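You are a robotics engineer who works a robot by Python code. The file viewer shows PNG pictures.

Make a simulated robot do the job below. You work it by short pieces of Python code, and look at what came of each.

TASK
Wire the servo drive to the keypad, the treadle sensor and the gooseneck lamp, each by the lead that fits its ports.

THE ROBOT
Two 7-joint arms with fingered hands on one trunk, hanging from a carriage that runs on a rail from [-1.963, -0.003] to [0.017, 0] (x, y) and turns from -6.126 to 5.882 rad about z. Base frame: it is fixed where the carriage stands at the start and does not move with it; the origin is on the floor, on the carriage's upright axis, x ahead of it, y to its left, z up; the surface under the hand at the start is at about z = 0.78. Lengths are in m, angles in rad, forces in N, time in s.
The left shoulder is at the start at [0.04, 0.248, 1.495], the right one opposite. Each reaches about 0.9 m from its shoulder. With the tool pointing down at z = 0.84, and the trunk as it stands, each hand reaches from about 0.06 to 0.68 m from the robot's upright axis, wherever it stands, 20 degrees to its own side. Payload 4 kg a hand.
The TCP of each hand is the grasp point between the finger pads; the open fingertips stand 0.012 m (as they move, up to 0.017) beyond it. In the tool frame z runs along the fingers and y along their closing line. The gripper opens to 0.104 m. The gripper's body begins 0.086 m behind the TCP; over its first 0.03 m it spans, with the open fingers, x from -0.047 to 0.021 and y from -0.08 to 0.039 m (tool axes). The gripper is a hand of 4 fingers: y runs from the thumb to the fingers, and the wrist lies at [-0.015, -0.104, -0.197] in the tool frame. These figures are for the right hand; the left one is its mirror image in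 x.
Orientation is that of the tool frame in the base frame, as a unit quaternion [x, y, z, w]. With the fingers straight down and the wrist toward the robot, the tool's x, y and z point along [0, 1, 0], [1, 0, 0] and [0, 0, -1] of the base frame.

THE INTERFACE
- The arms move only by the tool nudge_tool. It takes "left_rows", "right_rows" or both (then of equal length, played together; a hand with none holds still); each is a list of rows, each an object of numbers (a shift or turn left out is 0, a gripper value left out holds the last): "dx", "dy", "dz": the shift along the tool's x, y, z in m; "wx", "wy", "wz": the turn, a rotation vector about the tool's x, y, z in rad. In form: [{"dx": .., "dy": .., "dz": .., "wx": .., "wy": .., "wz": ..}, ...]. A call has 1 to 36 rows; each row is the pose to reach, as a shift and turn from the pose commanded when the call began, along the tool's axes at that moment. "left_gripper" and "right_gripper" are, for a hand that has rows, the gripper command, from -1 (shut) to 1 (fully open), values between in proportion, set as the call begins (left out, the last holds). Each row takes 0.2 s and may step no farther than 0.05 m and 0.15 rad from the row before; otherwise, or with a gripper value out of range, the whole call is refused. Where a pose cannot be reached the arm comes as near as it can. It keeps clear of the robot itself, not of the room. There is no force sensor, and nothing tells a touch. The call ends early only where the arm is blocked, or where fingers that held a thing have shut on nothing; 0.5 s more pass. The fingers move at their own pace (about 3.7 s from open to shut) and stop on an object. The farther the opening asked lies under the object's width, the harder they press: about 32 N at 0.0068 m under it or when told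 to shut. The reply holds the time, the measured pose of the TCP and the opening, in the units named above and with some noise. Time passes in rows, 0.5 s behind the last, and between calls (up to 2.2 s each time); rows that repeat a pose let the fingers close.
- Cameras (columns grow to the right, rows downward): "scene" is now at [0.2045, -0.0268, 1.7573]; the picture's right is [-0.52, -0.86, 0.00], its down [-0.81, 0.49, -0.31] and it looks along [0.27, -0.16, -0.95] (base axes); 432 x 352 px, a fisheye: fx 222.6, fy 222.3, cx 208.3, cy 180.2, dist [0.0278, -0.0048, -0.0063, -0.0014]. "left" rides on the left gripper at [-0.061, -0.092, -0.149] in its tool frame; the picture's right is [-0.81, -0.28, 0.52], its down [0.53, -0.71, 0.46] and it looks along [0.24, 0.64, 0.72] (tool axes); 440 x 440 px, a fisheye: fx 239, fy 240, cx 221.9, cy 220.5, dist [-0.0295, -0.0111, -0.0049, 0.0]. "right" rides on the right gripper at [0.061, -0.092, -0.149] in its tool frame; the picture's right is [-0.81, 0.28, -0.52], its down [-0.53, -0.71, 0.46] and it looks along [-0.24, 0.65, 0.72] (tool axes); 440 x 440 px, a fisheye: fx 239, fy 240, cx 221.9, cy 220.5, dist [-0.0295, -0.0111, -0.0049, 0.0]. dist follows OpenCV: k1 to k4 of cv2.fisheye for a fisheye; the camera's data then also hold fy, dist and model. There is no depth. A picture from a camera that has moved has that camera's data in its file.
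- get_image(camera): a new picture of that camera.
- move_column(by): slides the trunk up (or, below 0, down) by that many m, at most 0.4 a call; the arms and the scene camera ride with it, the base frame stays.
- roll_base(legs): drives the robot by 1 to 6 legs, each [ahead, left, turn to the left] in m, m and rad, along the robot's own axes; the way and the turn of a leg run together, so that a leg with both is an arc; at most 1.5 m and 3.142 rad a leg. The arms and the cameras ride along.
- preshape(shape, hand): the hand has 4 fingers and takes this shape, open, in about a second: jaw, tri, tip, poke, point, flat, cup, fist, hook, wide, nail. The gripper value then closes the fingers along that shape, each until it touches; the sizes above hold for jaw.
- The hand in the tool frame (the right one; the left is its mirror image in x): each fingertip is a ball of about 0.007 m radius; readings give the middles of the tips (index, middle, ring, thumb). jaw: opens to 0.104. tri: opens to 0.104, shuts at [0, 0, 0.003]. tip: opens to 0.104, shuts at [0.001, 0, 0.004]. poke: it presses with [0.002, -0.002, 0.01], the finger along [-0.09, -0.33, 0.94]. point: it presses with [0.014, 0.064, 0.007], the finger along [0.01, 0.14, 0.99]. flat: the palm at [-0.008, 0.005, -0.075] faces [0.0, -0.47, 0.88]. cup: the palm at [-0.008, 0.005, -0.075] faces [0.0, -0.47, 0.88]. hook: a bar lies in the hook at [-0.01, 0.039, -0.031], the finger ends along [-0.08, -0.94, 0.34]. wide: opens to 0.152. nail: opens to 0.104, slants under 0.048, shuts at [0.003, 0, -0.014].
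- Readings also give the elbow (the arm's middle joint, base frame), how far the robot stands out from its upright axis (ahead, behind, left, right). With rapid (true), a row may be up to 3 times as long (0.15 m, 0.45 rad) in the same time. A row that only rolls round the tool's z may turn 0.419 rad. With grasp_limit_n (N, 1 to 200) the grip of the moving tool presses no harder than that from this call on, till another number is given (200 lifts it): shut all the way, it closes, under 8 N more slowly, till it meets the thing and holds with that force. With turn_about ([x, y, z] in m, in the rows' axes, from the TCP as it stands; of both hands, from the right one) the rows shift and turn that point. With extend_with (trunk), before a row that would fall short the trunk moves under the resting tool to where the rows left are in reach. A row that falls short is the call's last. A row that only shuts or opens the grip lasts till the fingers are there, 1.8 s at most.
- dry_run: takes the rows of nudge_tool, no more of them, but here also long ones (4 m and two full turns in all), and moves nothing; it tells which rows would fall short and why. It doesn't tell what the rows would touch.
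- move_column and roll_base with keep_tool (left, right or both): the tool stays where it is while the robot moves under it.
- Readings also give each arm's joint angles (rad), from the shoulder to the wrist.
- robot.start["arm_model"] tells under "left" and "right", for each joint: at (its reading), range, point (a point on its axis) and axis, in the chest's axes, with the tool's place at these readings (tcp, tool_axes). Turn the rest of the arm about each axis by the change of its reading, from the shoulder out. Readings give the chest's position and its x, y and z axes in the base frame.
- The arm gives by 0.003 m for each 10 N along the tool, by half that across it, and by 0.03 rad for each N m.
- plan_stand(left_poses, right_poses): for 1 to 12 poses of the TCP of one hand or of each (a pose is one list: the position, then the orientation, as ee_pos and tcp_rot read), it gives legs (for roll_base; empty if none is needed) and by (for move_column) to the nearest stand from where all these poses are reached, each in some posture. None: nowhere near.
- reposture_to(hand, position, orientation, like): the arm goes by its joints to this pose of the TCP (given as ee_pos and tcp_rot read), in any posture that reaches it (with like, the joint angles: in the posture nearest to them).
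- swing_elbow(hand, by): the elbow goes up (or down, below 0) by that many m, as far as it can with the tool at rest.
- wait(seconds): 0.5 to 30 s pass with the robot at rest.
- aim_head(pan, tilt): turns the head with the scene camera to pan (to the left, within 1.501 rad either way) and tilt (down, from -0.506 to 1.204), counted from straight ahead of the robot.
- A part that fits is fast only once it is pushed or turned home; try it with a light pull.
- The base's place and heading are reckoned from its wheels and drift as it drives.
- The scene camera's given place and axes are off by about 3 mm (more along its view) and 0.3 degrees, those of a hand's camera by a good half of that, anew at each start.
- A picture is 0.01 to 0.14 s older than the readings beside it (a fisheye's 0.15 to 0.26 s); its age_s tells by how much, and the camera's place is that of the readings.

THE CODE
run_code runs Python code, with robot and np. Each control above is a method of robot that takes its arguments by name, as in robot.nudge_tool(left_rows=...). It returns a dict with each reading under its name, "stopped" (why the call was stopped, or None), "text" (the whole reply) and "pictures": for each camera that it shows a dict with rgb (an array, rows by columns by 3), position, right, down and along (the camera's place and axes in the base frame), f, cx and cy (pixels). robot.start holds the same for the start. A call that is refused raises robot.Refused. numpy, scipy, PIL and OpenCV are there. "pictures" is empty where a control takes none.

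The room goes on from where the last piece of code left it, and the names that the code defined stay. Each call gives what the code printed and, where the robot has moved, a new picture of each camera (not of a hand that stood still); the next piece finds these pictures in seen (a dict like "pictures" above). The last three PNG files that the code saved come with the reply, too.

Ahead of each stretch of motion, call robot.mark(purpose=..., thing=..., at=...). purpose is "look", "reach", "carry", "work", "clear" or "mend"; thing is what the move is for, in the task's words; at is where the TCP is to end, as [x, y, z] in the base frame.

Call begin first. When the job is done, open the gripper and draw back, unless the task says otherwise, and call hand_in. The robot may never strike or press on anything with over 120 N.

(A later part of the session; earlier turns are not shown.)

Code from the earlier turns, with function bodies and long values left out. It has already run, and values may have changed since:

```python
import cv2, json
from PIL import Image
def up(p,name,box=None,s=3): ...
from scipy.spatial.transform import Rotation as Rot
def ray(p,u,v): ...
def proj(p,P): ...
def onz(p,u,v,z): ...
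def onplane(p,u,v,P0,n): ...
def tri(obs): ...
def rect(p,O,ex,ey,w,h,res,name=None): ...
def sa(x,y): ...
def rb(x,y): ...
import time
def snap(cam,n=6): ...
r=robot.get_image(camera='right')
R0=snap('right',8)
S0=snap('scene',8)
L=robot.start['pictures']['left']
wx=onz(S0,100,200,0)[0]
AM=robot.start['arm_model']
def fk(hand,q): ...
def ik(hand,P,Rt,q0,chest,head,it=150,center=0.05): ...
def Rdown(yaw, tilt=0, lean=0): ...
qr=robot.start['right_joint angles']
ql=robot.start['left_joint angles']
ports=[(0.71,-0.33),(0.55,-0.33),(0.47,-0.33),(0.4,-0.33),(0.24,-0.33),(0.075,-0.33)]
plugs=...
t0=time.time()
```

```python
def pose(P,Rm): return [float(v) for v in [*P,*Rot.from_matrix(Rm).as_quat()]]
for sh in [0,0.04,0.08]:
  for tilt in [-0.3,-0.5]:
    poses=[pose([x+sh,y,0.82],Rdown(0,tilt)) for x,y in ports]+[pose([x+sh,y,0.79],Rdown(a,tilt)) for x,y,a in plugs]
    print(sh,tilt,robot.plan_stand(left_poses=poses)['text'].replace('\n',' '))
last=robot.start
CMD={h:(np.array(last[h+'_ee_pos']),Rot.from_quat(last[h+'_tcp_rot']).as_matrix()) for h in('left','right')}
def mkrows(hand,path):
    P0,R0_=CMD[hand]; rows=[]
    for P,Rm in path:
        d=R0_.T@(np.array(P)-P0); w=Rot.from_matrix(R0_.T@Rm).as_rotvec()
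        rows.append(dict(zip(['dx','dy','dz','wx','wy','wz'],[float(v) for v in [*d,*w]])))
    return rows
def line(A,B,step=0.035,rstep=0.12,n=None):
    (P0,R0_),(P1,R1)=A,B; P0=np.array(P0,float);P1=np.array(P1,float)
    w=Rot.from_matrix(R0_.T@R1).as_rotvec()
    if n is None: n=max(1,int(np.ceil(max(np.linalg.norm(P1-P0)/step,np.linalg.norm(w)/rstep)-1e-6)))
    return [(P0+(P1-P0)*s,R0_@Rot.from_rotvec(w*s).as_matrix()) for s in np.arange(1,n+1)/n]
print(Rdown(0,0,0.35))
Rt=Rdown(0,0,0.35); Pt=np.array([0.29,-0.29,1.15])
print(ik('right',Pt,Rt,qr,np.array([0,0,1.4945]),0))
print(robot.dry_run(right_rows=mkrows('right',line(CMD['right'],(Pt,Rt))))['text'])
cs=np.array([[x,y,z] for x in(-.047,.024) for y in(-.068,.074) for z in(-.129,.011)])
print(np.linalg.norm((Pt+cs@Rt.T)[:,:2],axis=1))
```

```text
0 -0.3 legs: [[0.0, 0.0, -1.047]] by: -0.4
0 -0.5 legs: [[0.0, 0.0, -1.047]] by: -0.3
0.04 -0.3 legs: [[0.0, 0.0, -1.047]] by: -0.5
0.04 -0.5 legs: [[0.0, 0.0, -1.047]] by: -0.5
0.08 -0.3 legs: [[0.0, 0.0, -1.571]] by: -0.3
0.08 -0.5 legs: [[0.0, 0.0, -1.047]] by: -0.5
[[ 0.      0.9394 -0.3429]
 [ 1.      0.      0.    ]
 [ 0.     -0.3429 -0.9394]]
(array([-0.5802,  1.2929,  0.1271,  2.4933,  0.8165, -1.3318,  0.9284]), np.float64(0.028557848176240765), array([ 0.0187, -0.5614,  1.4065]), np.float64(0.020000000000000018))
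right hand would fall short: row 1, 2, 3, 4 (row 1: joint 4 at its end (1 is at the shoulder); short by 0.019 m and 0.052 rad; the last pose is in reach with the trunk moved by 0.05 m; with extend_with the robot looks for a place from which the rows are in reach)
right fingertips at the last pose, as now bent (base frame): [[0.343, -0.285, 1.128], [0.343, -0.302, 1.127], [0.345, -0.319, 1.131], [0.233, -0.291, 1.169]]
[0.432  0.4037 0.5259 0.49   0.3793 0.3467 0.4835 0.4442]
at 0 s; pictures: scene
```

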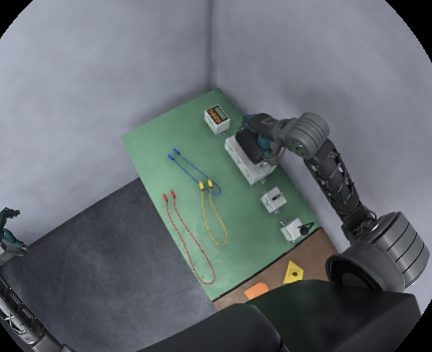

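```python
for Pt,ln in [([0.32,-0.28,1.24],-1.2),([0.31,-0.28,1.23],-1.2),([0.32,-0.28,1.19],-1.0),([0.30,-0.29,1.27],-1.4)]:
    Rt=Rdown(0,0,ln); Pt=np.array(Pt)
    q=np.array(qr); path=line(CMD['right'],(Pt,Rt),rstep=0.14)
    print(robot.dry_run(right_rows=mkrows('right',path))['text'])
    print(np.linalg.norm((Pt+cs@Rt.T)[:,:2],axis=1))
    print([round(float(np.linalg.norm(P+Rm@[-0.015,-0.104,-0.197]-[0.04,-0.248,1.4945])),3) for P,Rm in [CMD['right']]+path])
    print(ik('right',Pt,Rt,qr,np.array([0,0,1.4945]),0))
```

```text
right hand would fall short: row 1, 2, 3, 4, 5, 6, 7, 8, 9 (row 1: joint 4 at its end (1 is at the shoulder); short by 0.01 m and 0.122 rad; another posture of the arm reaches the last pose; with extend_with the robot looks for a place from which the rows are in reach)
right fingertips at the last pose, as now bent (base frame): [[0.343, -0.275, 1.294], [0.344, -0.292, 1.294], [0.34, -0.309, 1.296], [0.3, -0.281, 1.185]]
[0.3709 0.4476 0.3978 0.4842 0.3102 0.3987 0.3419 0.4394]
[0.271, 0.246, 0.227, 0.215, 0.212, 0.217, 0.229, 0.247, 0.267, 0.29]
(array([-1.1319,  0.2655,  0.1002,  2.4432,  0.4737,  0.5591, -0.265 ]), np.float64(0.002303816529341916), array([-0.2297, -0.3364,  1.3342]), np.float64(0.020000000000000018))
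right hand would fall short: row 1, 2, 3, 4, 5, 6, 7, 8, 9 (row 1: joint 4 at its end (1 is at the shoulder); short by 0.01 m and 0.122 rad; another posture of the arm reaches the last pose; with extend_with the robot looks for a place from which the rows are in reach)
right fingertips at the last pose, as now bent (base frame): [[0.333, -0.275, 1.284], [0.334, -0.292, 1.284], [0.33, -0.309, 1.286], [0.29, -0.281, 1.175]]
[0.3663 0.4408 0.3922 0.4768 0.3046 0.3911 0.3353 0.4313]
[0.271, 0.246, 0.226, 0.215, 0.213, 0.219, 0.233, 0.252, 0.274, 0.298]
(array([-1.1319,  0.263 ,  0.0925,  2.4176,  0.4426,  0.606 , -0.2406]), np.float64(0.013443061029549907), array([-0.2299, -0.3355,  1.3341]), np.float64(0.020000000000000018))
right hand would fall short: row 1, 2, 3, 4, 5, 6, 7, 8 (row 1: joint 4 at its end (1 is at the shoulder); short by 0.009 m and 0.122 rad; another posture of the arm reaches the last pose; with extend_with the robot looks for a place from which the rows are in reach)
right fingertips at the last pose, as now bent (base frame): [[0.353, -0.275, 1.238], [0.354, -0.292, 1.238], [0.351, -0.309, 1.241], [0.289, -0.281, 1.14]]
[0.3707 0.4387 0.4125 0.4932 0.3099 0.3887 0.3588 0.4493]
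[0.271, 0.248, 0.232, 0.224, 0.225, 0.234, 0.25, 0.271, 0.295]
(array([-1.1239,  0.1929,  0.1132,  2.4264,  0.4126,  0.3472, -0.2134]), np.float64(2.5319443623971717e-16), array([-0.2334, -0.3139,  1.3297]), np.float64(0.028064123315933776))
right hand would fall short: row 1, 2, 3, 4, 5, 6, 7, 8, 9, 10, 11 (row 1: joint 4 at its end (1 is at the shoulder); short by 0.011 m and 0.122 rad; another posture of the arm reaches the last pose; with extend_with the robot looks for a place from which the rows are in reach)
right fingertips at the last pose, as now bent (base frame): [[0.312, -0.285, 1.327], [0.313, -0.302, 1.328], [0.309, -0.319, 1.329], [0.291, -0.291, 1.212]]
[0.3736 0.4507 0.3847 0.4671 0.3111 0.4004 0.3243 0.4188]
[0.271, 0.246, 0.225, 0.212, 0.205, 0.206, 0.214, 0.227, 0.244, 0.263, 0.283, 0.303]
(array([-1.1319,  0.2287,  0.1321,  2.4007,  0.3301,  0.7984, -0.113 ]), np.float64(0.01062042148822664), array([-0.2322, -0.326 ,  1.3331]), np.float64(0.020000000000000018))
at 0 s; pictures: scene
```

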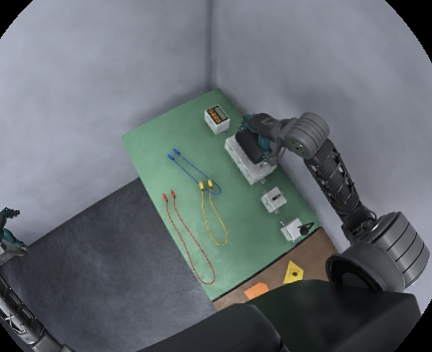

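```python
def jpath(hand,q0,q1,chest,head,n,P0=None):
    C=Rot.from_euler('z',head).as_matrix(); out=[]
    for s in np.arange(1,n+1)/n:
        p,Rm,_,_=fk(hand,np.array(q0)+(np.array(q1)-q0)*s); out.append((C@p+chest,C@Rm))
    return out
def steps(start,path):
    pp=[start]+path
    return (max(np.linalg.norm(a[0]-b[0]) for a,b in zip(pp,pp[1:])),max(np.linalg.norm(Rot.from_matrix(a[1].T@b[1]).as_rotvec()) for a,b in zip(pp,pp[1:])))
ch=np.array([0.0008,0,1.4945])
for q1 in [[-1.05,0.25,-0.15,2.46,0.3,0.3,0.0],[-1.05,0.25,-0.15,2.46,0.3,0.8,0.0],[-1.05,0.2,0.0,2.46,0.2,1.1,0.0],[-0.75,0.4,0.0,2.46,0.4,-1.5,0.3],[-0.6,0.4,0.0,2.46,0.4,-1.7,0.3],[-0.5,0.45,0.05,2.48,0.4,-1.8,0.3]]:
    path=jpath('right',qr,q1,ch,0,12); Pt,Rt=path[-1]
    print(q1,Pt,Rt[:,2],'r',np.linalg.norm((Pt+cs@Rt.T)[:,:2],axis=1).max(),'wrist',fk('right',q1)[2][5],steps(CMD['right'],path))
    print(robot.dry_run(right_rows=mkrows('right',path))['text'])
```

```text
[-1.05, 0.25, -0.15, 2.46, 0.3, 0.3, 0.0] [ 0.321  -0.1569  1.2132] [ 0.8021  0.3485 -0.4849] r 0.4335119563989985 wrist [ 0.1074 -0.2258 -0.276 ] (np.float64(0.024002247727508128), np.float64(0.10067650467447173))
every row is in reach
right fingertips at the last pose, as now bent (base frame): [[0.353, -0.159, 1.262], [0.358, -0.174, 1.257], [0.359, -0.191, 1.254], [0.289, -0.149, 1.165]]
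[-1.05, 0.25, -0.15, 2.46, 0.3, 0.8, 0.0] [ 0.3067 -0.1935  1.3164] [ 0.9695  0.2429 -0.0314] r 0.4214949370586527 wrist [ 0.1074 -0.2258 -0.276 ] (np.float64(0.03391522683475314), np.float64(0.14211436277293335))
every row is in reach
right fingertips at the last pose, as now bent (base frame): [[0.313, -0.204, 1.374], [0.318, -0.22, 1.37], [0.318, -0.237, 1.365], [0.302, -0.177, 1.261]]
[-1.05, 0.2, 0.0, 2.46, 0.2, 1.1, 0.0] [ 0.2763 -0.2403  1.3769] [0.9541 0.107  0.2796] r 0.41637658170605857 wrist [ 0.1171 -0.2623 -0.274 ] (np.float64(0.043918499618573685), np.float64(0.16197586505566722))
every row is in reach
right fingertips at the last pose, as now bent (base frame): [[0.262, -0.243, 1.435], [0.265, -0.259, 1.434], [0.263, -0.276, 1.431], [0.293, -0.233, 1.322]]
[-0.75, 0.4, 0.0, 2.46, 0.4, -1.5, 0.3] [ 0.19   -0.2271  1.0404] [-0.4993  0.1226 -0.8577] r 0.4264385202621334 wrist [ 0.1975 -0.2758 -0.2359] (np.float64(0.022497993842046992), np.float64(0.04559892567441235))
every row is in reach
right fingertips at the last pose, as now bent (base frame): [[0.238, -0.216, 1.011], [0.239, -0.233, 1.007], [0.241, -0.25, 1.008], [0.137, -0.233, 1.068]]
[-0.6, 0.4, 0.0, 2.46, 0.4, -1.7, 0.3] [ 0.2143 -0.2413  1.0644] [-0.5339  0.0595 -0.8435] r 0.45250734178681856 wrist [ 0.231  -0.2758 -0.2098] (np.float64(0.0193525296071452), np.float64(0.04761067504350764))
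every row is in reach
right fingertips at the last pose, as now bent (base frame): [[0.261, -0.231, 1.032], [0.262, -0.248, 1.03], [0.264, -0.265, 1.031], [0.162, -0.246, 1.095]]
[-0.5, 0.45, 0.05, 2.48, 0.4, -1.8, 0.3] [ 0.245  -0.2757  1.0946] [-0.4959 -0.0195 -0.8681] r 0.49166263276325944 wrist [ 0.2518 -0.2891 -0.1767] (np.float64(0.015457992428952419), np.float64(0.04317583693420789))
every row is in reach
right fingertips at the last pose, as now bent (base frame): [[0.293, -0.269, 1.064], [0.294, -0.286, 1.063], [0.296, -0.303, 1.066], [0.192, -0.278, 1.123]]
at 0 s; pictures: scene
```

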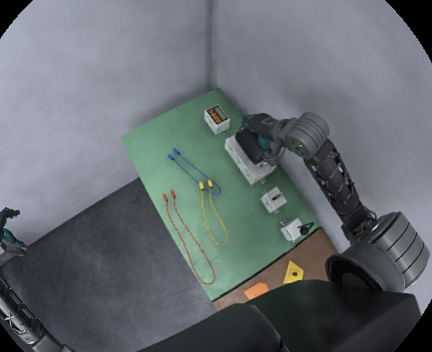

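```python
q1=[-1.03,0.25,0.12,2.44,0.2,0.9,0.0]
Pt,Rt=jpath('right',qr,q1,ch,0,1)[-1]
rmax=np.linalg.norm((Pt+cs@Rt.T)[:,:2],axis=1).max(); print(Pt,rmax)
assert rmax<0.485
robot.mark(purpose='clear',thing='idle right arm, clear of the wall',at=[float(v) for v in Pt])
last=robot.reposture_to(hand='right',position=pose(Pt,Rt)[:3],orientation=pose(Pt,Rt)[3:],like=q1)
print(last['text'])
```

```text
[ 0.3114 -0.2581  1.3438] 0.45264983626183786
Traceback (most recent call last):
  File "code9", line 7, in <module>
    last=robot.reposture_to(hand='right',position=pose(Pt,Rt)[:3],orientation=pose(Pt,Rt)[3:],like=q1)
Refused: it found no way there; nothing moved
at 0 s; pictures: scene
```

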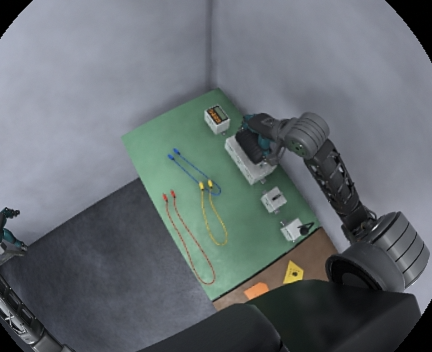

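```python
q1=[-0.95,0.25,0.05,2.44,0.2,0.9,0.0]
path=jpath('right',qr,q1,ch,0,14); Pt,Rt=path[-1]
print(Pt,np.linalg.norm((Pt+cs@Rt.T)[:,:2],axis=1).max(),steps(CMD['right'],path),min(p[0][2] for p in path))
print(robot.dry_run(right_rows=mkrows('right',path))['text'])
def go(path,hand='left',grip=None,show=True,**kw):
    global last
    a={hand+'_rows':mkrows(hand,path)}
    if grip is not None: a[hand+'_gripper']=float(grip)
    last=robot.nudge_tool(**a,**kw)
    Pm=np.array(last[hand+'_ee_pos']); Rm=Rot.from_quat(last[hand+'_tcp_rot']).as_matrix()
    if last['stopped']: CMD[hand]=(Pm,Rm)
    else: CMD[hand]=(np.array(path[-1][0],float),path[-1][1])
    if show: print('t',last['t'],'stopped',last['stopped'],'pos',Pm,'err mm',(Pm-path[-1][0])*1000,'rot err',Rot.from_matrix(Rm@path[-1][1].T).as_rotvec(),'open',last[hand+'_opening'],'\n q',last[hand+'_joint angles'],'elbow',last[hand+'_elbow'],'chest',last['chest position'],'out',last['stands out'])
    return last
robot.mark(purpose='clear',thing='idle right arm, clear of the wall',at=[float(v) for v in Pt])
r=go(path[:6],'right'); print(r['text'])
if r['stands out'][3]<0.495 and not r['stopped']:
    go(path[6:],'right')
```

```text
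[ 0.3203 -0.2398  1.3611] 0.4488268937923824 (np.float64(0.03215726185188602), np.float64(0.12913020668867473)) 1.199684403171421
every row is in reach
right fingertips at the last pose, as now bent (base frame): [[0.312, -0.236, 1.42], [0.315, -0.253, 1.421], [0.314, -0.271, 1.42], [0.331, -0.238, 1.304]]
t 1.9 stopped None pos [ 0.4436 -0.2339  1.2391] err mm [-1.3745  0.0779  2.393 ] rot err [ 0.0006 -0.0051 -0.0004] open 0.1037 
 q [-0.546, 0.361, 0.113, 2.48, 0.389, -0.527, 0.11] elbow [-0.0914, -0.3641, 1.2214] chest [0.0008, -0.0, 1.4945] out [0.587, 0.159, 0.543, 0.434]
t: 1.9
left_ee_pos: [0.512, 0.4496, 1.2328]
left_tcp_rot: [0.707, 0.707, 0.0, 0.0]
left_opening: 0.1035
left_shape: jaw
left_fingertips: [[-0.0054, 0.0581, 0.0031], [0.0116, 0.0594, 0.0045], [0.0286, 0.0603, -0.0004], [-0.0008, -0.059, 0.0019]]
left_joint angles: [0.119, 0.716, 0.257, 1.95, 0.745, -1.492, 0.065]
left_elbow: [0.0977, 0.4665, 1.2587]
right_ee_pos: [0.4436, -0.2339, 1.2391]
right_tcp_rot: [0.601, 0.711, 0.311, 0.189]
right_opening: 0.1037
right_shape: jaw
right_fingertips: [[0.0064, 0.058, 0.0026], [-0.0113, 0.0592, 0.0045], [-0.0283, 0.0582, -0.0009], [0.0009, -0.0588, 0.0021]]
right_joint angles: [-0.546, 0.361, 0.113, 2.48, 0.389, -0.527, 0.11]
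right_elbow: [-0.0914, -0.3641, 1.2214]
right joints allow a turn about the tool's z of: [0.175, -0.873]
trunk travel left (down, up): [-0.617, 0.146]
robot x, y, heading: [-0.0006, 0.0002, -0.002]
stands out: [0.587, 0.159, 0.543, 0.434]
chest position: [0.0008, -0.0, 1.4945]
chest axes: [[1.0, 0.0, 0.0], [0.0, 1.0, 0.0], [0.0, 0.0, 1.0]]
head pan, tilt: [-0.543, 1.251]
t 4.2 stopped None pos [ 0.3201 -0.2392  1.3622] err mm [-0.232   0.5601  1.1469] rot err [-0.0009  0.0009  0.0021] open 0.1037 
 q [-0.955, 0.279, 0.044, 2.445, 0.234, 0.901, -0.031] elbow [-0.1977, -0.3396, 1.2873] chest [0.0008, -0.0, 1.4945] out [0.587, 0.269, 0.543, 0.403]
at 4 s; pictures: scene, right
```

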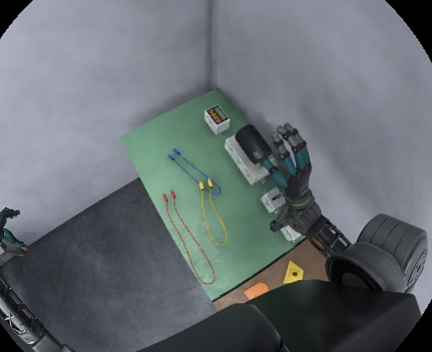

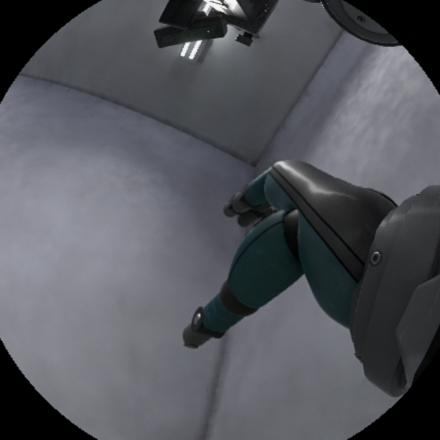

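```python
S1=snap('scene',4)
robot.mark(purpose='reach',thing='yellow lead',at=[0.632,-0.252,1.233])
last=robot.roll_base(legs=[[0,0,-1.1]]); print(last['text'])
def sync():
    for h in('left','right'): CMD[h]=(np.array(last[h+'_ee_pos']),Rot.from_quat(last[h+'_tcp_rot']).as_matrix())
sync()
S2=snap('scene',4); L2=snap('left',4)
up(S2,'a.png',None,3); up(L2,'b.png',None,2.5)
```

```text
t: 7.2
left_ee_pos: [0.6358, -0.2431, 1.2334]
left_tcp_rot: [0.971, 0.239, 0.0, -0.001]
left_opening: 0.1035
left_shape: jaw
left_fingertips: [[-0.0054, 0.0581, 0.0031], [0.0116, 0.0594, 0.0045], [0.0286, 0.0603, -0.0004], [-0.0008, -0.059, 0.0019]]
left_joint angles: [0.119, 0.716, 0.255, 1.95, 0.744, -1.494, 0.066]
left_elbow: [0.4585, 0.1285, 1.2602]
right_ee_pos: [-0.0625, -0.3946, 1.3615]
right_tcp_rot: [0.616, 0.201, 0.246, 0.721]
right_opening: 0.1037
right_shape: jaw
right_fingertips: [[0.0064, 0.058, 0.0026], [-0.0113, 0.0592, 0.0045], [-0.0283, 0.0582, -0.0009], [0.0009, -0.0588, 0.0021]]
right_joint angles: [-0.953, 0.279, 0.045, 2.445, 0.234, 0.899, -0.031]
right_elbow: [-0.3921, 0.0168, 1.289]
trunk travel left (down, up): [-0.617, 0.146]
robot x, y, heading: [-0.0005, -0.0036, -1.086]
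stands out: [0.588, 0.269, 0.543, 0.403]
chest position: [0.0008, -0.0, 1.4945]
chest axes: [[0.4646, -0.8855, 0.0], [0.8855, 0.4646, 0.0], [0.0, 0.0, 1.0]]
head pan, tilt: [-0.543, 1.251]
at 7 s; pictures: scene, right, left, a.png, b.png
```

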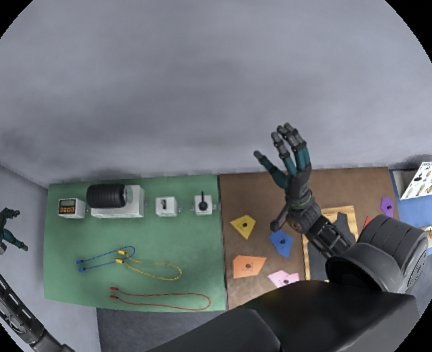

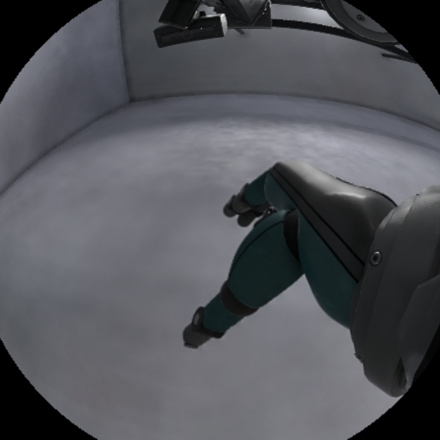

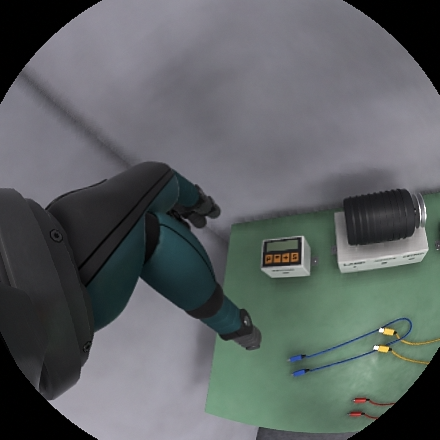

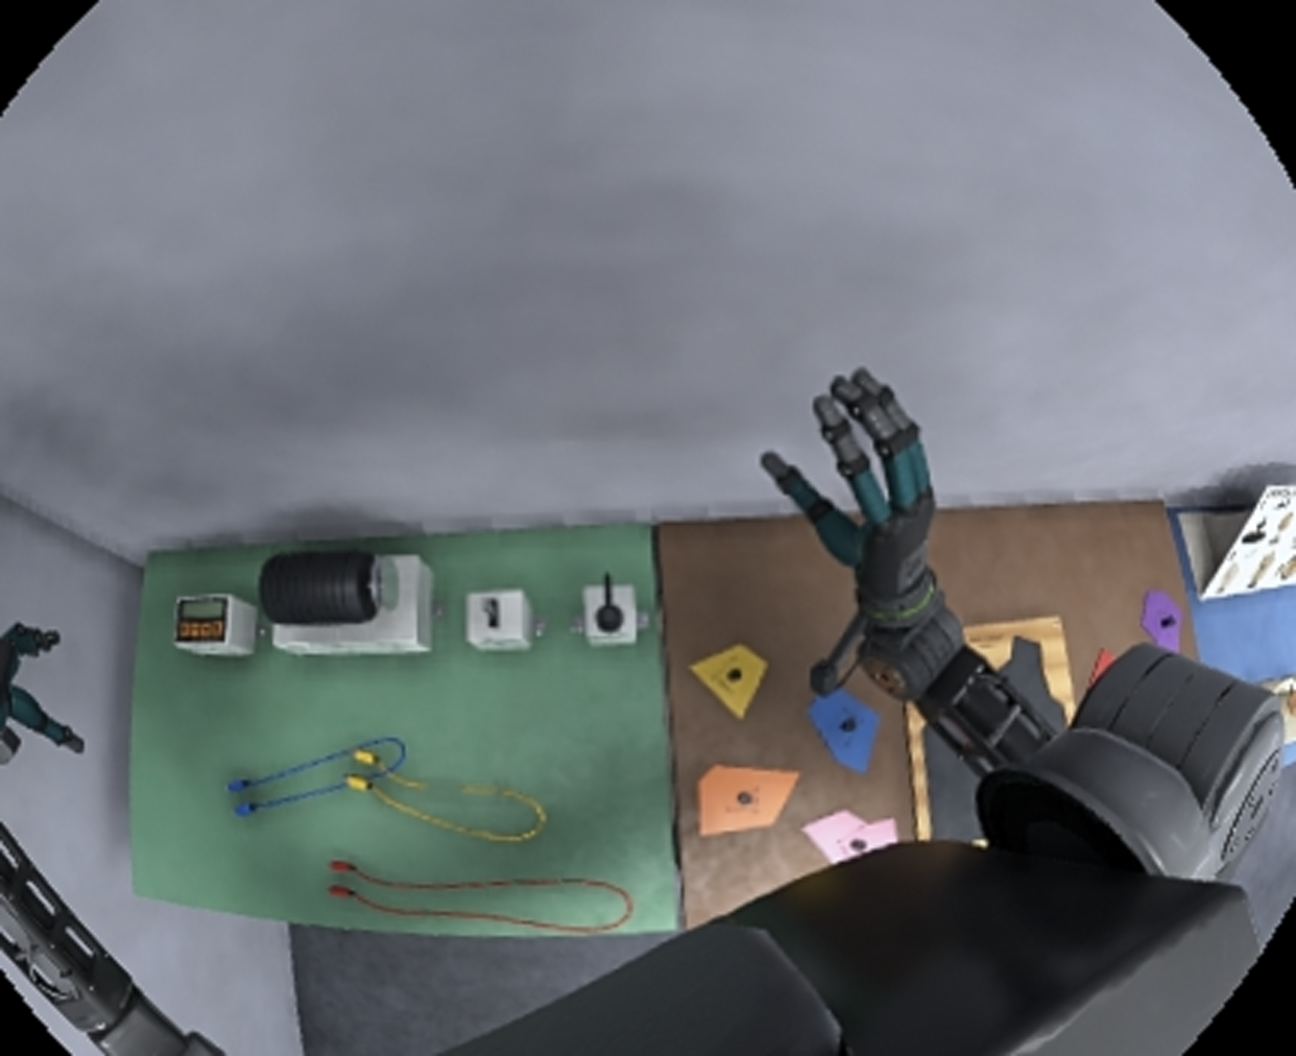

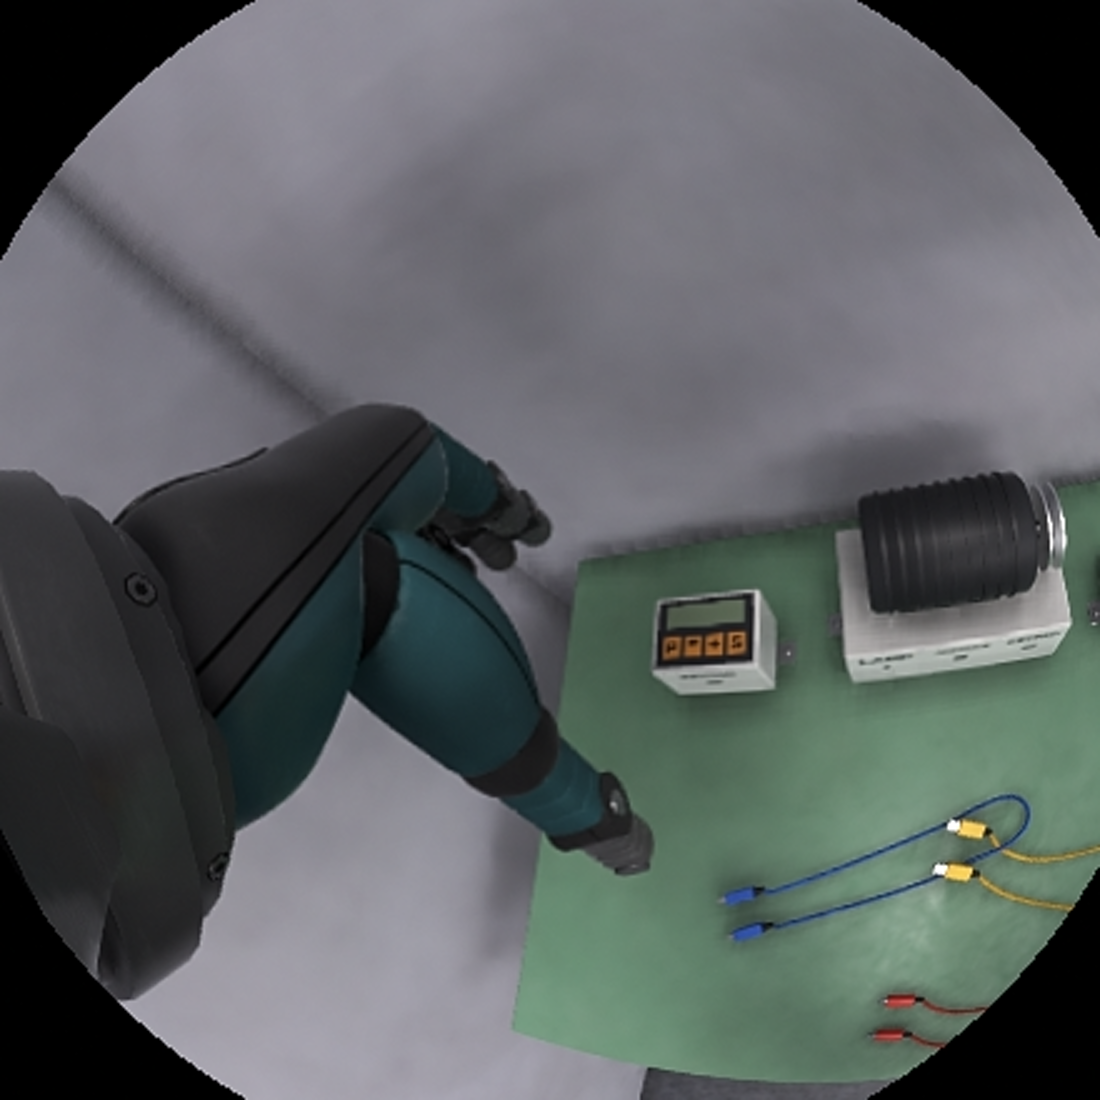

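```python
robot.mark(purpose='reach',thing='yellow lead',at=[0.636,-0.243,0.993])
last=robot.move_column(by=-0.24); print(last['stopped'])
last=robot.preshape(shape='tip',hand='left'); print(last['text']); sync()
L3=snap('left',8)
up(L3,'a.png',(200,140,440,440),4)
rect(L3,[0.8,-0.352,0.88],[-1,0,0],[0,0,-1],0.46,0.12,0.0004,'b.png');
```

```text
None
t: 11.6
left_ee_pos: [0.6356, -0.2433, 0.9932]
left_tcp_rot: [0.971, 0.239, 0.001, 0.0]
left_opening: 0.1013
left_shape: tip
left_fingertips: [[0.0001, 0.0564, 0.003], [0.0097, -0.0033, -0.0425], [0.0248, -0.0069, -0.0515], [-0.0008, -0.059, 0.0019]]
left_joint angles: [0.119, 0.716, 0.257, 1.951, 0.745, -1.494, 0.066]
left_elbow: [0.4588, 0.1305, 1.0183]
right_ee_pos: [-0.0629, -0.3945, 1.1221]
right_tcp_rot: [0.616, 0.2, 0.245, 0.721]
right_opening: 0.1037
right_shape: jaw
right_fingertips: [[0.0064, 0.058, 0.0026], [-0.0113, 0.0592, 0.0045], [-0.0283, 0.0582, -0.0009], [0.0009, -0.0588, 0.0021]]
right_joint angles: [-0.953, 0.279, 0.045, 2.445, 0.234, 0.899, -0.031]
right_elbow: [-0.3904, 0.0168, 1.0487]
trunk travel left (down, up): [-0.377, 0.386]
robot x, y, heading: [-0.0005, -0.0036, -1.086]
stands out: [0.577, 0.269, 0.543, 0.403]
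chest position: [-0.0003, 0.0, 1.2545]
chest axes: [[0.4654, -0.8851, 0.0], [0.8851, 0.4654, 0.0], [0.0, 0.0, 1.0]]
head pan, tilt: [-0.543, 1.251]
at 12 s; pictures: scene, right, left, a.png, b.png
```

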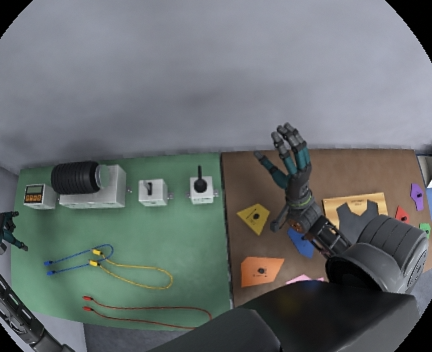

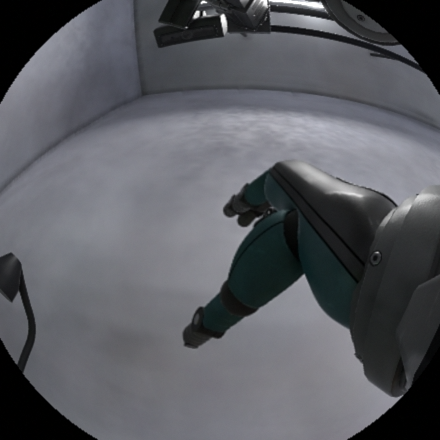

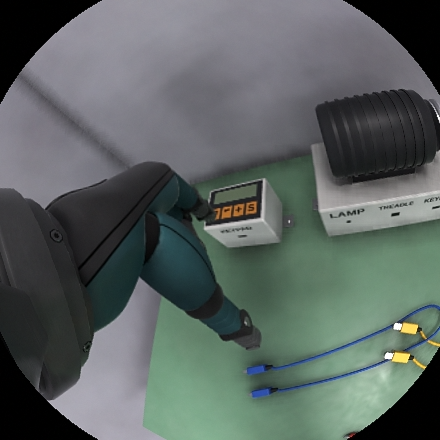

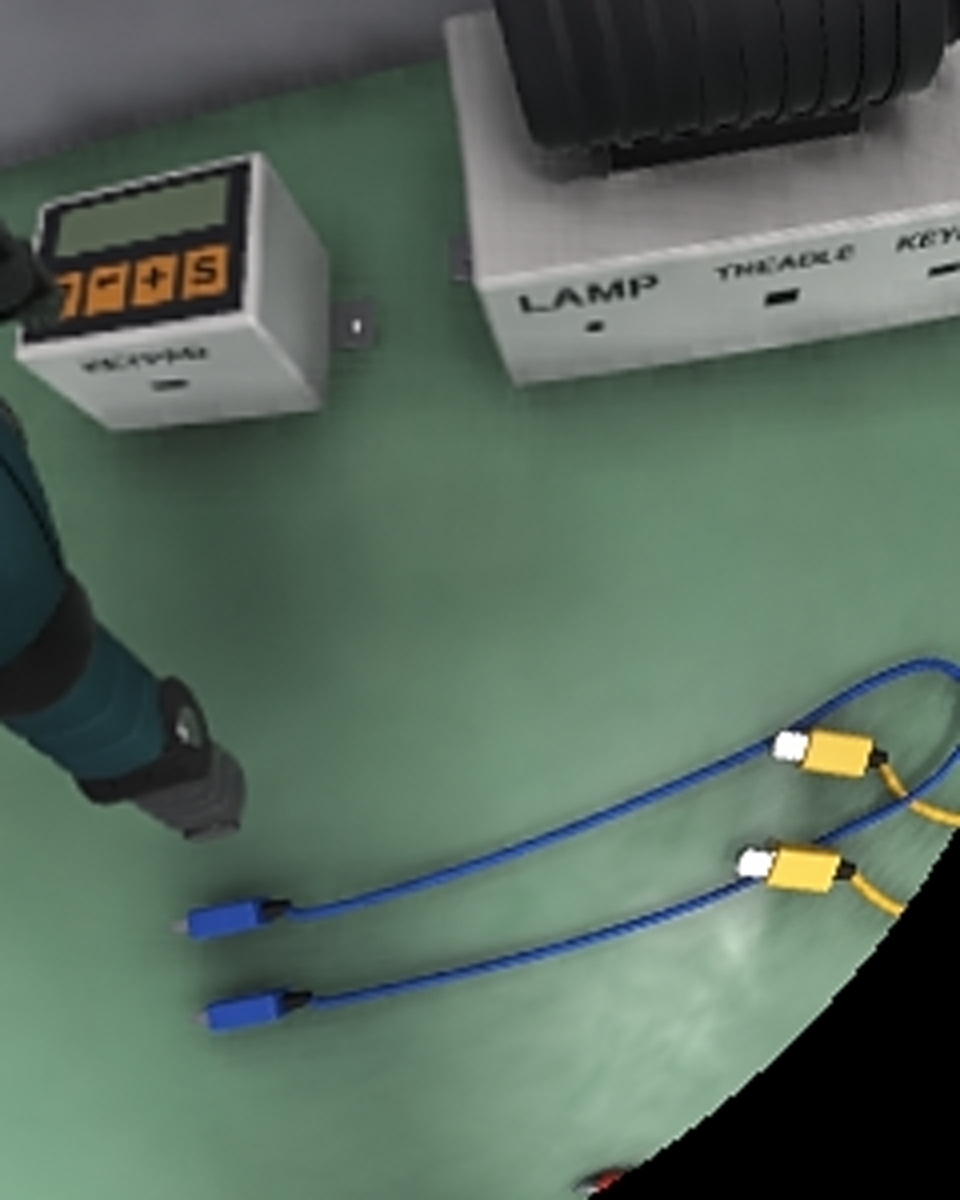

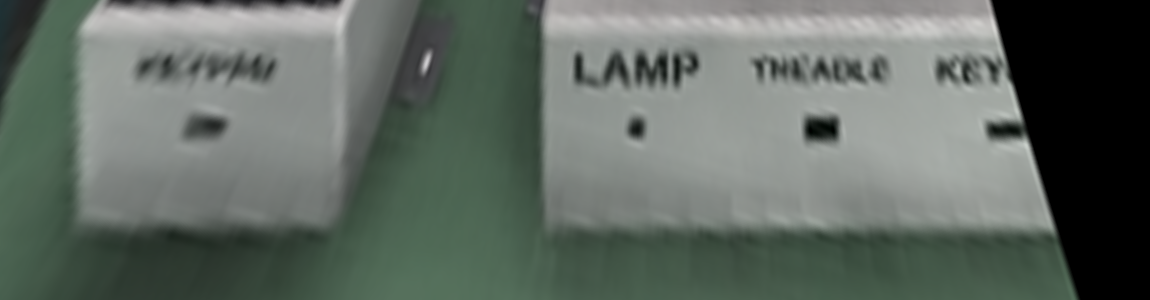

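```python
TILT=-0.5
def gv(o): return 2*o/0.104-1
A=(np.array([0.47,-0.20,0.89]),Rdown(0,TILT))
B=(np.array([0.45,-0.19,0.85]),Rdown(1.35,TILT))
C_=(np.array([0.462,-0.192,0.792]),Rdown(1.35,TILT))
p1=line(CMD['left'],A,rstep=0.13); p2=line(A,B,rstep=0.13); p3=line(B,C_)
print(robot.dry_run(left_rows=mkrows('left',p1+p2+p3))['text'])
robot.mark(purpose='reach',thing='yellow lead, first plug',at=[0.45,-0.19,0.85])
go(p1,grip=gv(0.030))
L4=snap('left',8)
up(L4,'a.png',(160,100,440,440),4)
rect(L4,[0.8,-0.355,0.88],[-1,0,0],[0,0,-1],0.46,0.12,0.0004,'b.png');
print(last['text'])
```

```text
every row is in reach
left fingertips at the last pose, as now bent (base frame): [[0.476, -0.138, 0.79], [0.434, -0.189, 0.826], [0.415, -0.189, 0.825], [0.45, -0.25, 0.791]]
t 14.1 stopped None pos [ 0.4703 -0.2024  0.8907] err mm [ 0.3 -2.4  0.7] rot err [ 0.0015 -0.0003  0.0045] open 0.0297 
 q [-0.494, 0.173, 0.066, 2.433, -0.251, -1.276, 1.339] elbow [0.2319, 0.2145, 0.9598] chest [-0.0003, -0.0001, 1.255] out [0.421, 0.269, 0.391, 0.403]
t: 14.1
left_ee_pos: [0.4703, -0.2024, 0.8907]
left_tcp_rot: [0.684, 0.687, -0.174, 0.175]
left_opening: 0.0297
left_shape: tip
left_fingertips: [[0.0004, 0.0218, 0.0034], [0.0084, -0.0038, -0.0472], [0.0253, -0.0064, -0.0547], [0.0002, -0.0231, 0.003]]
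left_joint angles: [-0.494, 0.173, 0.066, 2.433, -0.251, -1.276, 1.339]
left_elbow: [0.2319, 0.2145, 0.9598]
right_ee_pos: [-0.063, -0.3946, 1.122]
right_tcp_rot: [0.616, 0.2, 0.245, 0.721]
right_opening: 0.1037
right_shape: jaw
right_fingertips: [[0.0064, 0.058, 0.0026], [-0.0113, 0.0592, 0.0045], [-0.0283, 0.0582, -0.0009], [0.0009, -0.0588, 0.0021]]
right_joint angles: [-0.953, 0.279, 0.044, 2.443, 0.232, 0.901, -0.031]
right_elbow: [-0.3911, 0.0146, 1.0498]
left joints allow a turn about the tool's z of: [1.745, -0.873]
trunk travel left (down, up): [-0.377, 0.386]
robot x, y, heading: [-0.0005, -0.0036, -1.086]
stands out: [0.421, 0.269, 0.391, 0.403]
chest position: [-0.0003, -0.0001, 1.255]
chest axes: [[0.4654, -0.8851, 0.0001], [0.8851, 0.4654, -0.0001], [0.0, 0.0001, 1.0]]
head pan, tilt: [-0.543, 1.251]
at 14 s; pictures: scene, left, a.png, b.png
```

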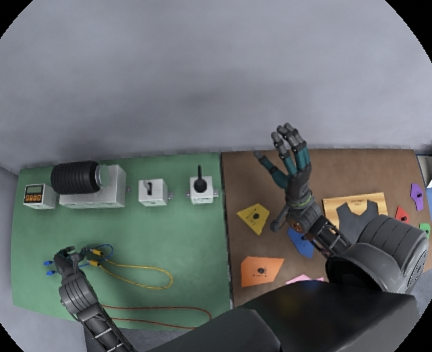

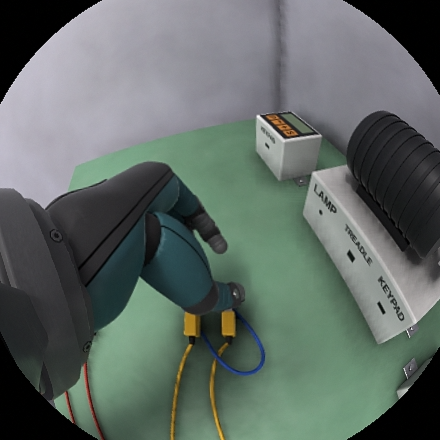

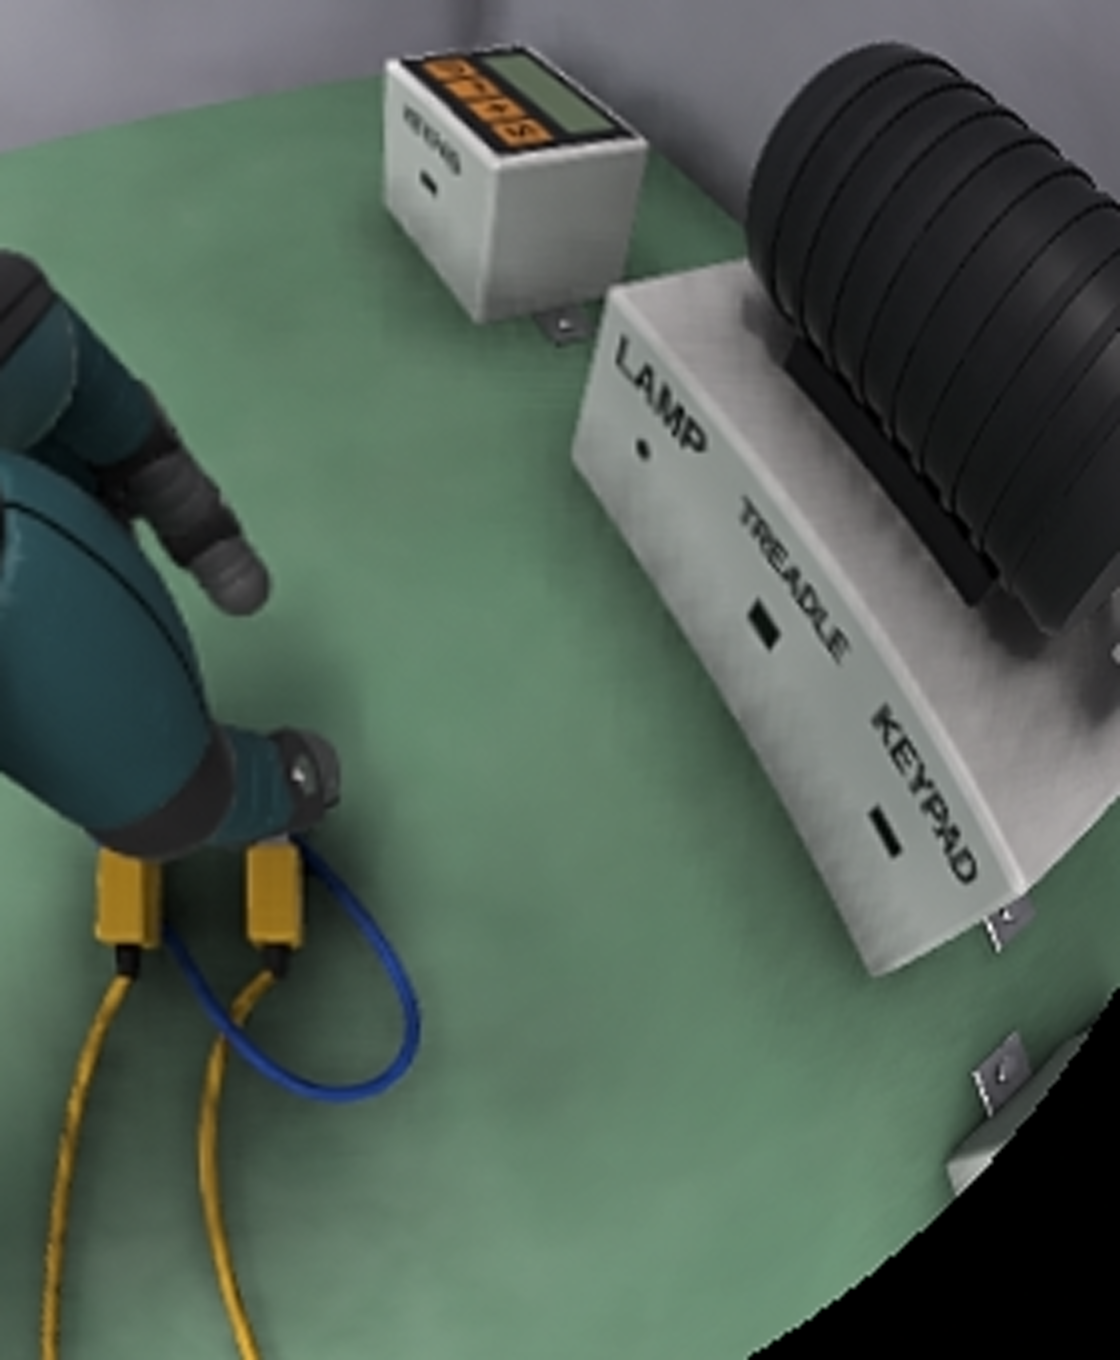

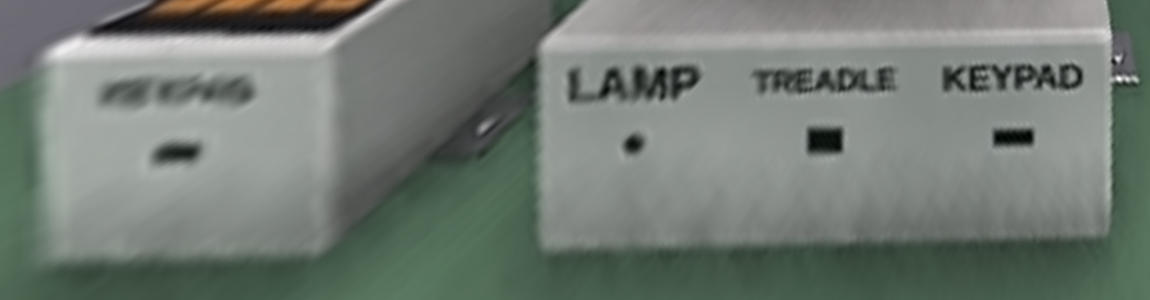

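```python
def portpix(p,P,hw=0.013,hh=0.009,it=3,ret=False):
    P=np.array(P,float); res=0.0002
    for _ in range(it):
        O=P+[hw,0,hh]
        im=rect(p,O,[-1,0,0],[0,0,-1],2*hw,2*hh,res).astype(float).mean(2)
        bg=np.percentile(im,70); lo=np.percentile(im,2)
        w=np.clip((bg-im)/(bg-lo)-0.25,0,0.5)
        ys,xs=np.mgrid[:im.shape[0],:im.shape[1]]
        P=O+np.array([-(w*xs).sum()/w.sum()*res,0,-(w*ys).sum()/w.sum()*res])
    m=(bg-im)/(bg-lo)>0.5
    size=(m.sum(1).max()*res,m.sum(0).max()*res)
    uv=proj(p,P)
    return (p,uv[0],uv[1]) if not ret else (P,size)
G={'dK':[0.396,-0.354,0.825],'dT':[0.470,-0.354,0.825],'dL':[0.546,-0.354,0.825],'K':[0.722,-0.352,0.825]}
PO={}
for k,P in G.items():
    obs=[portpix(p,P) for p in ([L2,L3,L4] if k!='dK' else [L2,L4])]
    PO[k]=obs
    X,e=tri(obs); print(k,X,e,portpix(L4,X,ret=True))
def top(p,c,z,h=0.05,res=0.0001):
    im=rect(p,[c[0]+h,c[1]+h,z],[0,-1,0],[-1,0,0],2*h,2*h,res).copy()
    for x in np.arange(np.ceil((c[0]-h)*100),(c[0]+h)*100)/100:
        r=int(round((c[0]+h-x)/res)); cv2.line(im,(0,r),(12,r),(255,255,255)); cv2.putText(im,'%.2f'%x,(14,r+4),0,0.4,(255,255,255))
    for y in np.arange(np.ceil((c[1]-h)*100),(c[1]+h)*100)/100:
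        cc=int(round((c[1]+h-y)/res)); cv2.line(im,(cc,0),(cc,12),(255,255,255)); cv2.putText(im,'%.2f'%y,(cc-18,26),0,0.4,(255,255,255))
    return im
Image.fromarray(np.hstack([top(p,[0.465,-0.17],0.789,res=0.0002) for p in (L2,L3,L4)])).save('a.png')
up(L4,'b.png',(170,290,280,390),9)
up(L3,'c.png',(360,295,440,385),10)
```

```text
dK [ 0.3938 -0.3561  0.8252] [array([-0.4,  0.5]), array([1. , 0.3])] (array([ 0.3949, -0.3561,  0.8237]), (np.float64(0.0158), np.float64(0.006)))
dT [ 0.4691 -0.3564  0.8232] [array([-0.9,  1.1]), array([ 0.5, -1.2]), array([1.1, 0.7])] (array([ 0.4709, -0.3564,  0.822 ]), (np.float64(0.013800000000000002), np.float64(0.0098)))
dL [ 0.5445 -0.3555  0.8241] [array([-0.8,  1.2]), array([ 0.6, -0.7]), array([1.4, 0.2])] (array([ 0.5472, -0.3555,  0.8218]), (np.float64(0.0074), np.float64(0.007200000000000001)))
K [ 0.7202 -0.3503  0.8258] [array([ 0.5, -1.3]), array([-0.4,  2. ]), array([-0.2, -0.4])] (array([ 0.7195, -0.3503,  0.8254]), (np.float64(0.016800000000000002), np.float64(0.0068000000000000005)))
at 14 s; pictures: a.png, b.png, c.png
```

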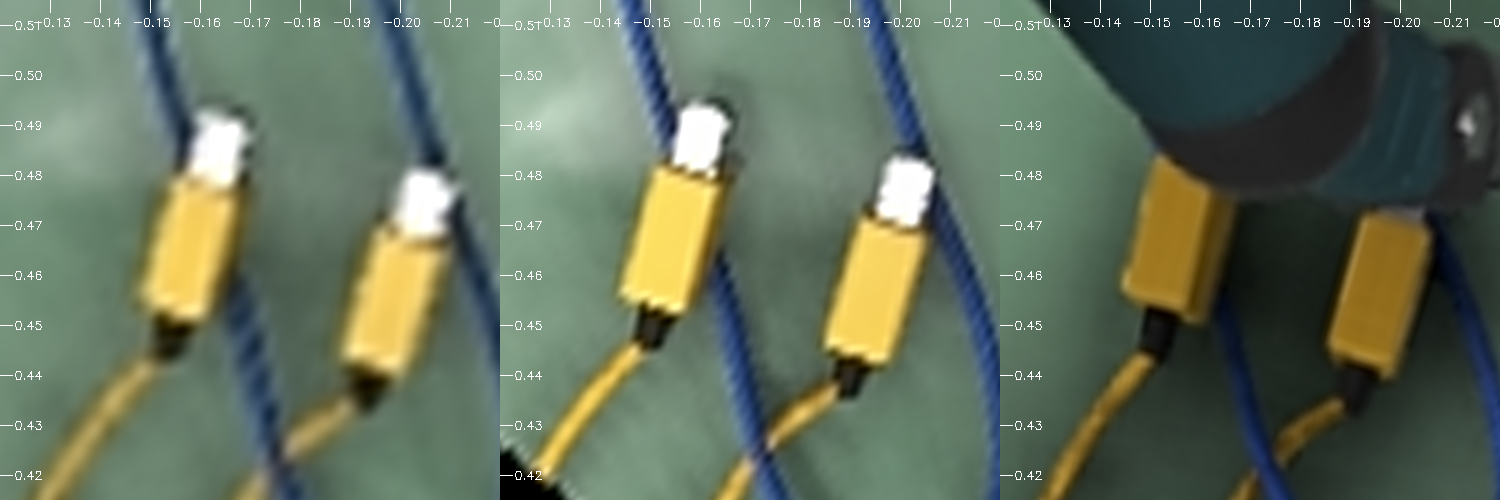

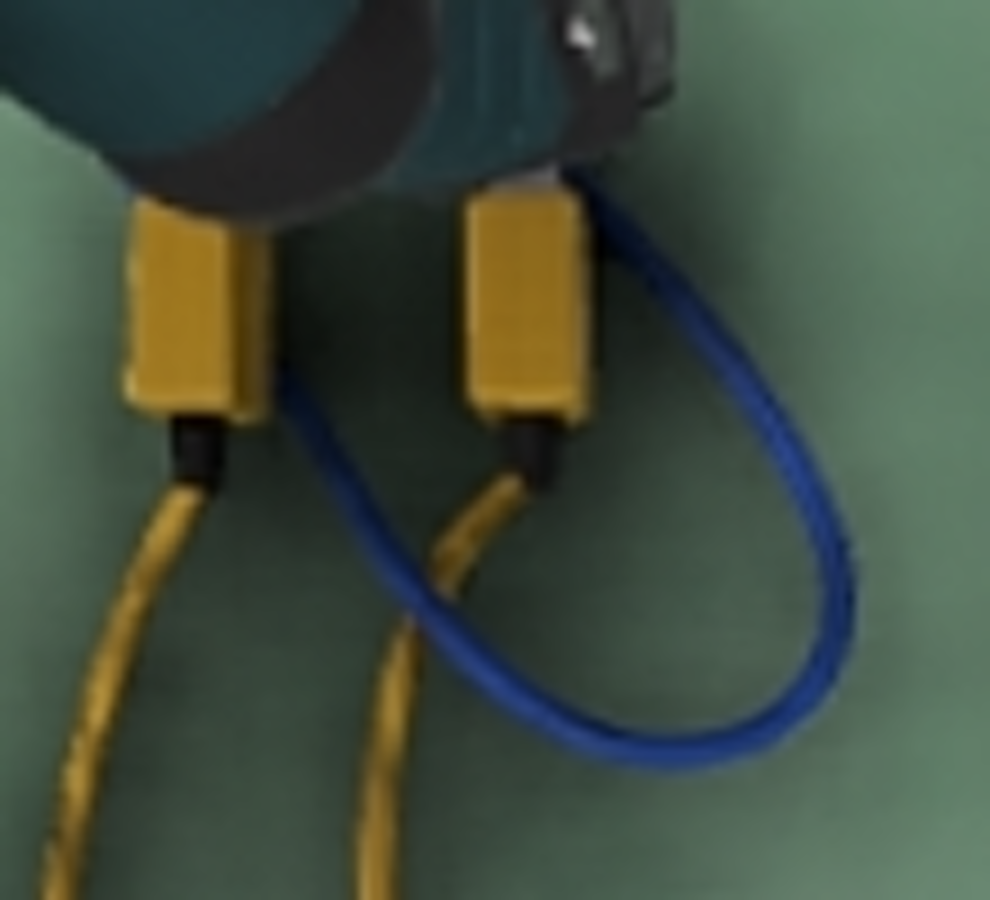

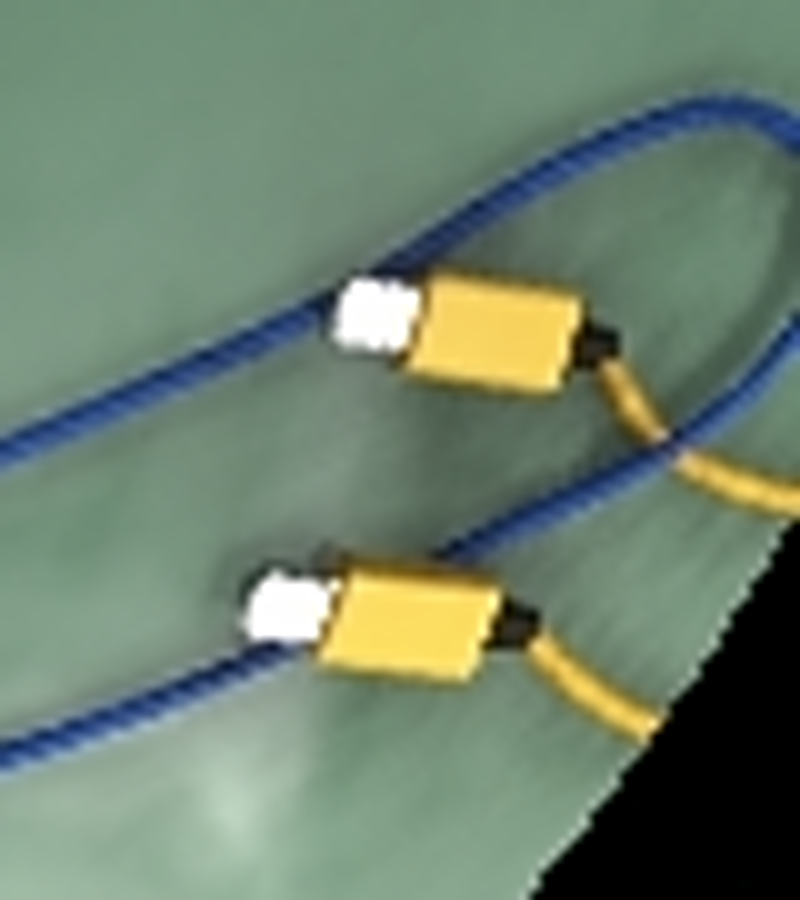

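```python
L4b=snap('left',8)
for k in('position','right','down','along','age_s'): print(k,L4[k],L4b[k])
for k in G: print(k,portpix(L4,G[k])[1:],portpix(L4b,G[k])[1:])
for i in range(4):
    p=robot.get_image(camera='left')['pictures']['left']; print(p['position'],p['along'],portpix(p,G['dK'])[1:])
Pm=np.array(last['left_ee_pos']); Rm=Rot.from_quat(last['left_tcp_rot']).as_matrix()
p=last['pictures']['left'] if 'left' in last['pictures'] else L4
print(last['pictures'].keys())
print(Rm.T@(p['position']-Pm),Rm.T@p['right'],Rm.T@p['down'],Rm.T@p['along'])
p=robot.start['pictures']['left'];Pm=np.array(robot.start['left_ee_pos']); Rm=Rot.from_quat(robot.start['left_tcp_rot']).as_matrix()
print(Rm.T@(p['position']-Pm),Rm.T@p['right'],Rm.T@p['down'],Rm.T@p['along'])
```

```text
position [ 0.3791 -0.1851  1.0512] [ 0.3791 -0.1851  1.0512]
right [-0.2722 -0.9599 -0.0672] [-0.2722 -0.9599 -0.0672]
down [-0.7131  0.248  -0.6558] [-0.7131  0.248  -0.6558]
along [ 0.6462 -0.1305 -0.752 ] [ 0.6462 -0.1305 -0.752 ]
age_s 0.199 0.199
dK (np.float64(380.8680993820989), np.float64(307.53636079250236)) (np.float64(380.86863995724974), np.float64(307.53626268243124))
dT (np.float64(350.44688705598367), np.float64(255.76933202550086)) (np.float64(350.4468465398982), np.float64(255.76798842141025))
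dL (np.float64(320.2235873264233), np.float64(211.85975097107092)) (np.float64(320.22380961438216), np.float64(211.86021394386222))
K (np.float64(266.68966340794964), np.float64(145.2709670186085)) (np.float64(266.68835120660725), np.float64(145.2700867004238))
[ 0.3791 -0.1851  1.0512] [ 0.6462 -0.1305 -0.752 ] (np.float64(380.8673286753059), np.float64(307.5405564336319))
[ 0.3791 -0.1851  1.0512] [ 0.6462 -0.1305 -0.752 ] (np.float64(380.8651987333144), np.float64(307.53097617387147))
[ 0.3791 -0.1851  1.0512] [ 0.6462 -0.1305 -0.752 ] (np.float64(380.8714646769369), np.float64(307.54060337422686))
[ 0.3791 -0.1851  1.0512] [ 0.6462 -0.1305 -0.752 ] (np.float64(380.8711410349865), np.float64(307.5341392891988))
dict_keys([])
[-0.0612 -0.0911 -0.1495] [-0.8099 -0.2765  0.5173] [ 0.5341 -0.7122  0.4557] [0.2425 0.6454 0.7244]
[-0.0616 -0.0932 -0.1486] [-0.8099 -0.2757  0.5176] [ 0.5336 -0.7127  0.4553] [0.2433 0.6451 0.7244]
at 14 s; pictures: none, as the robot has not moved
```

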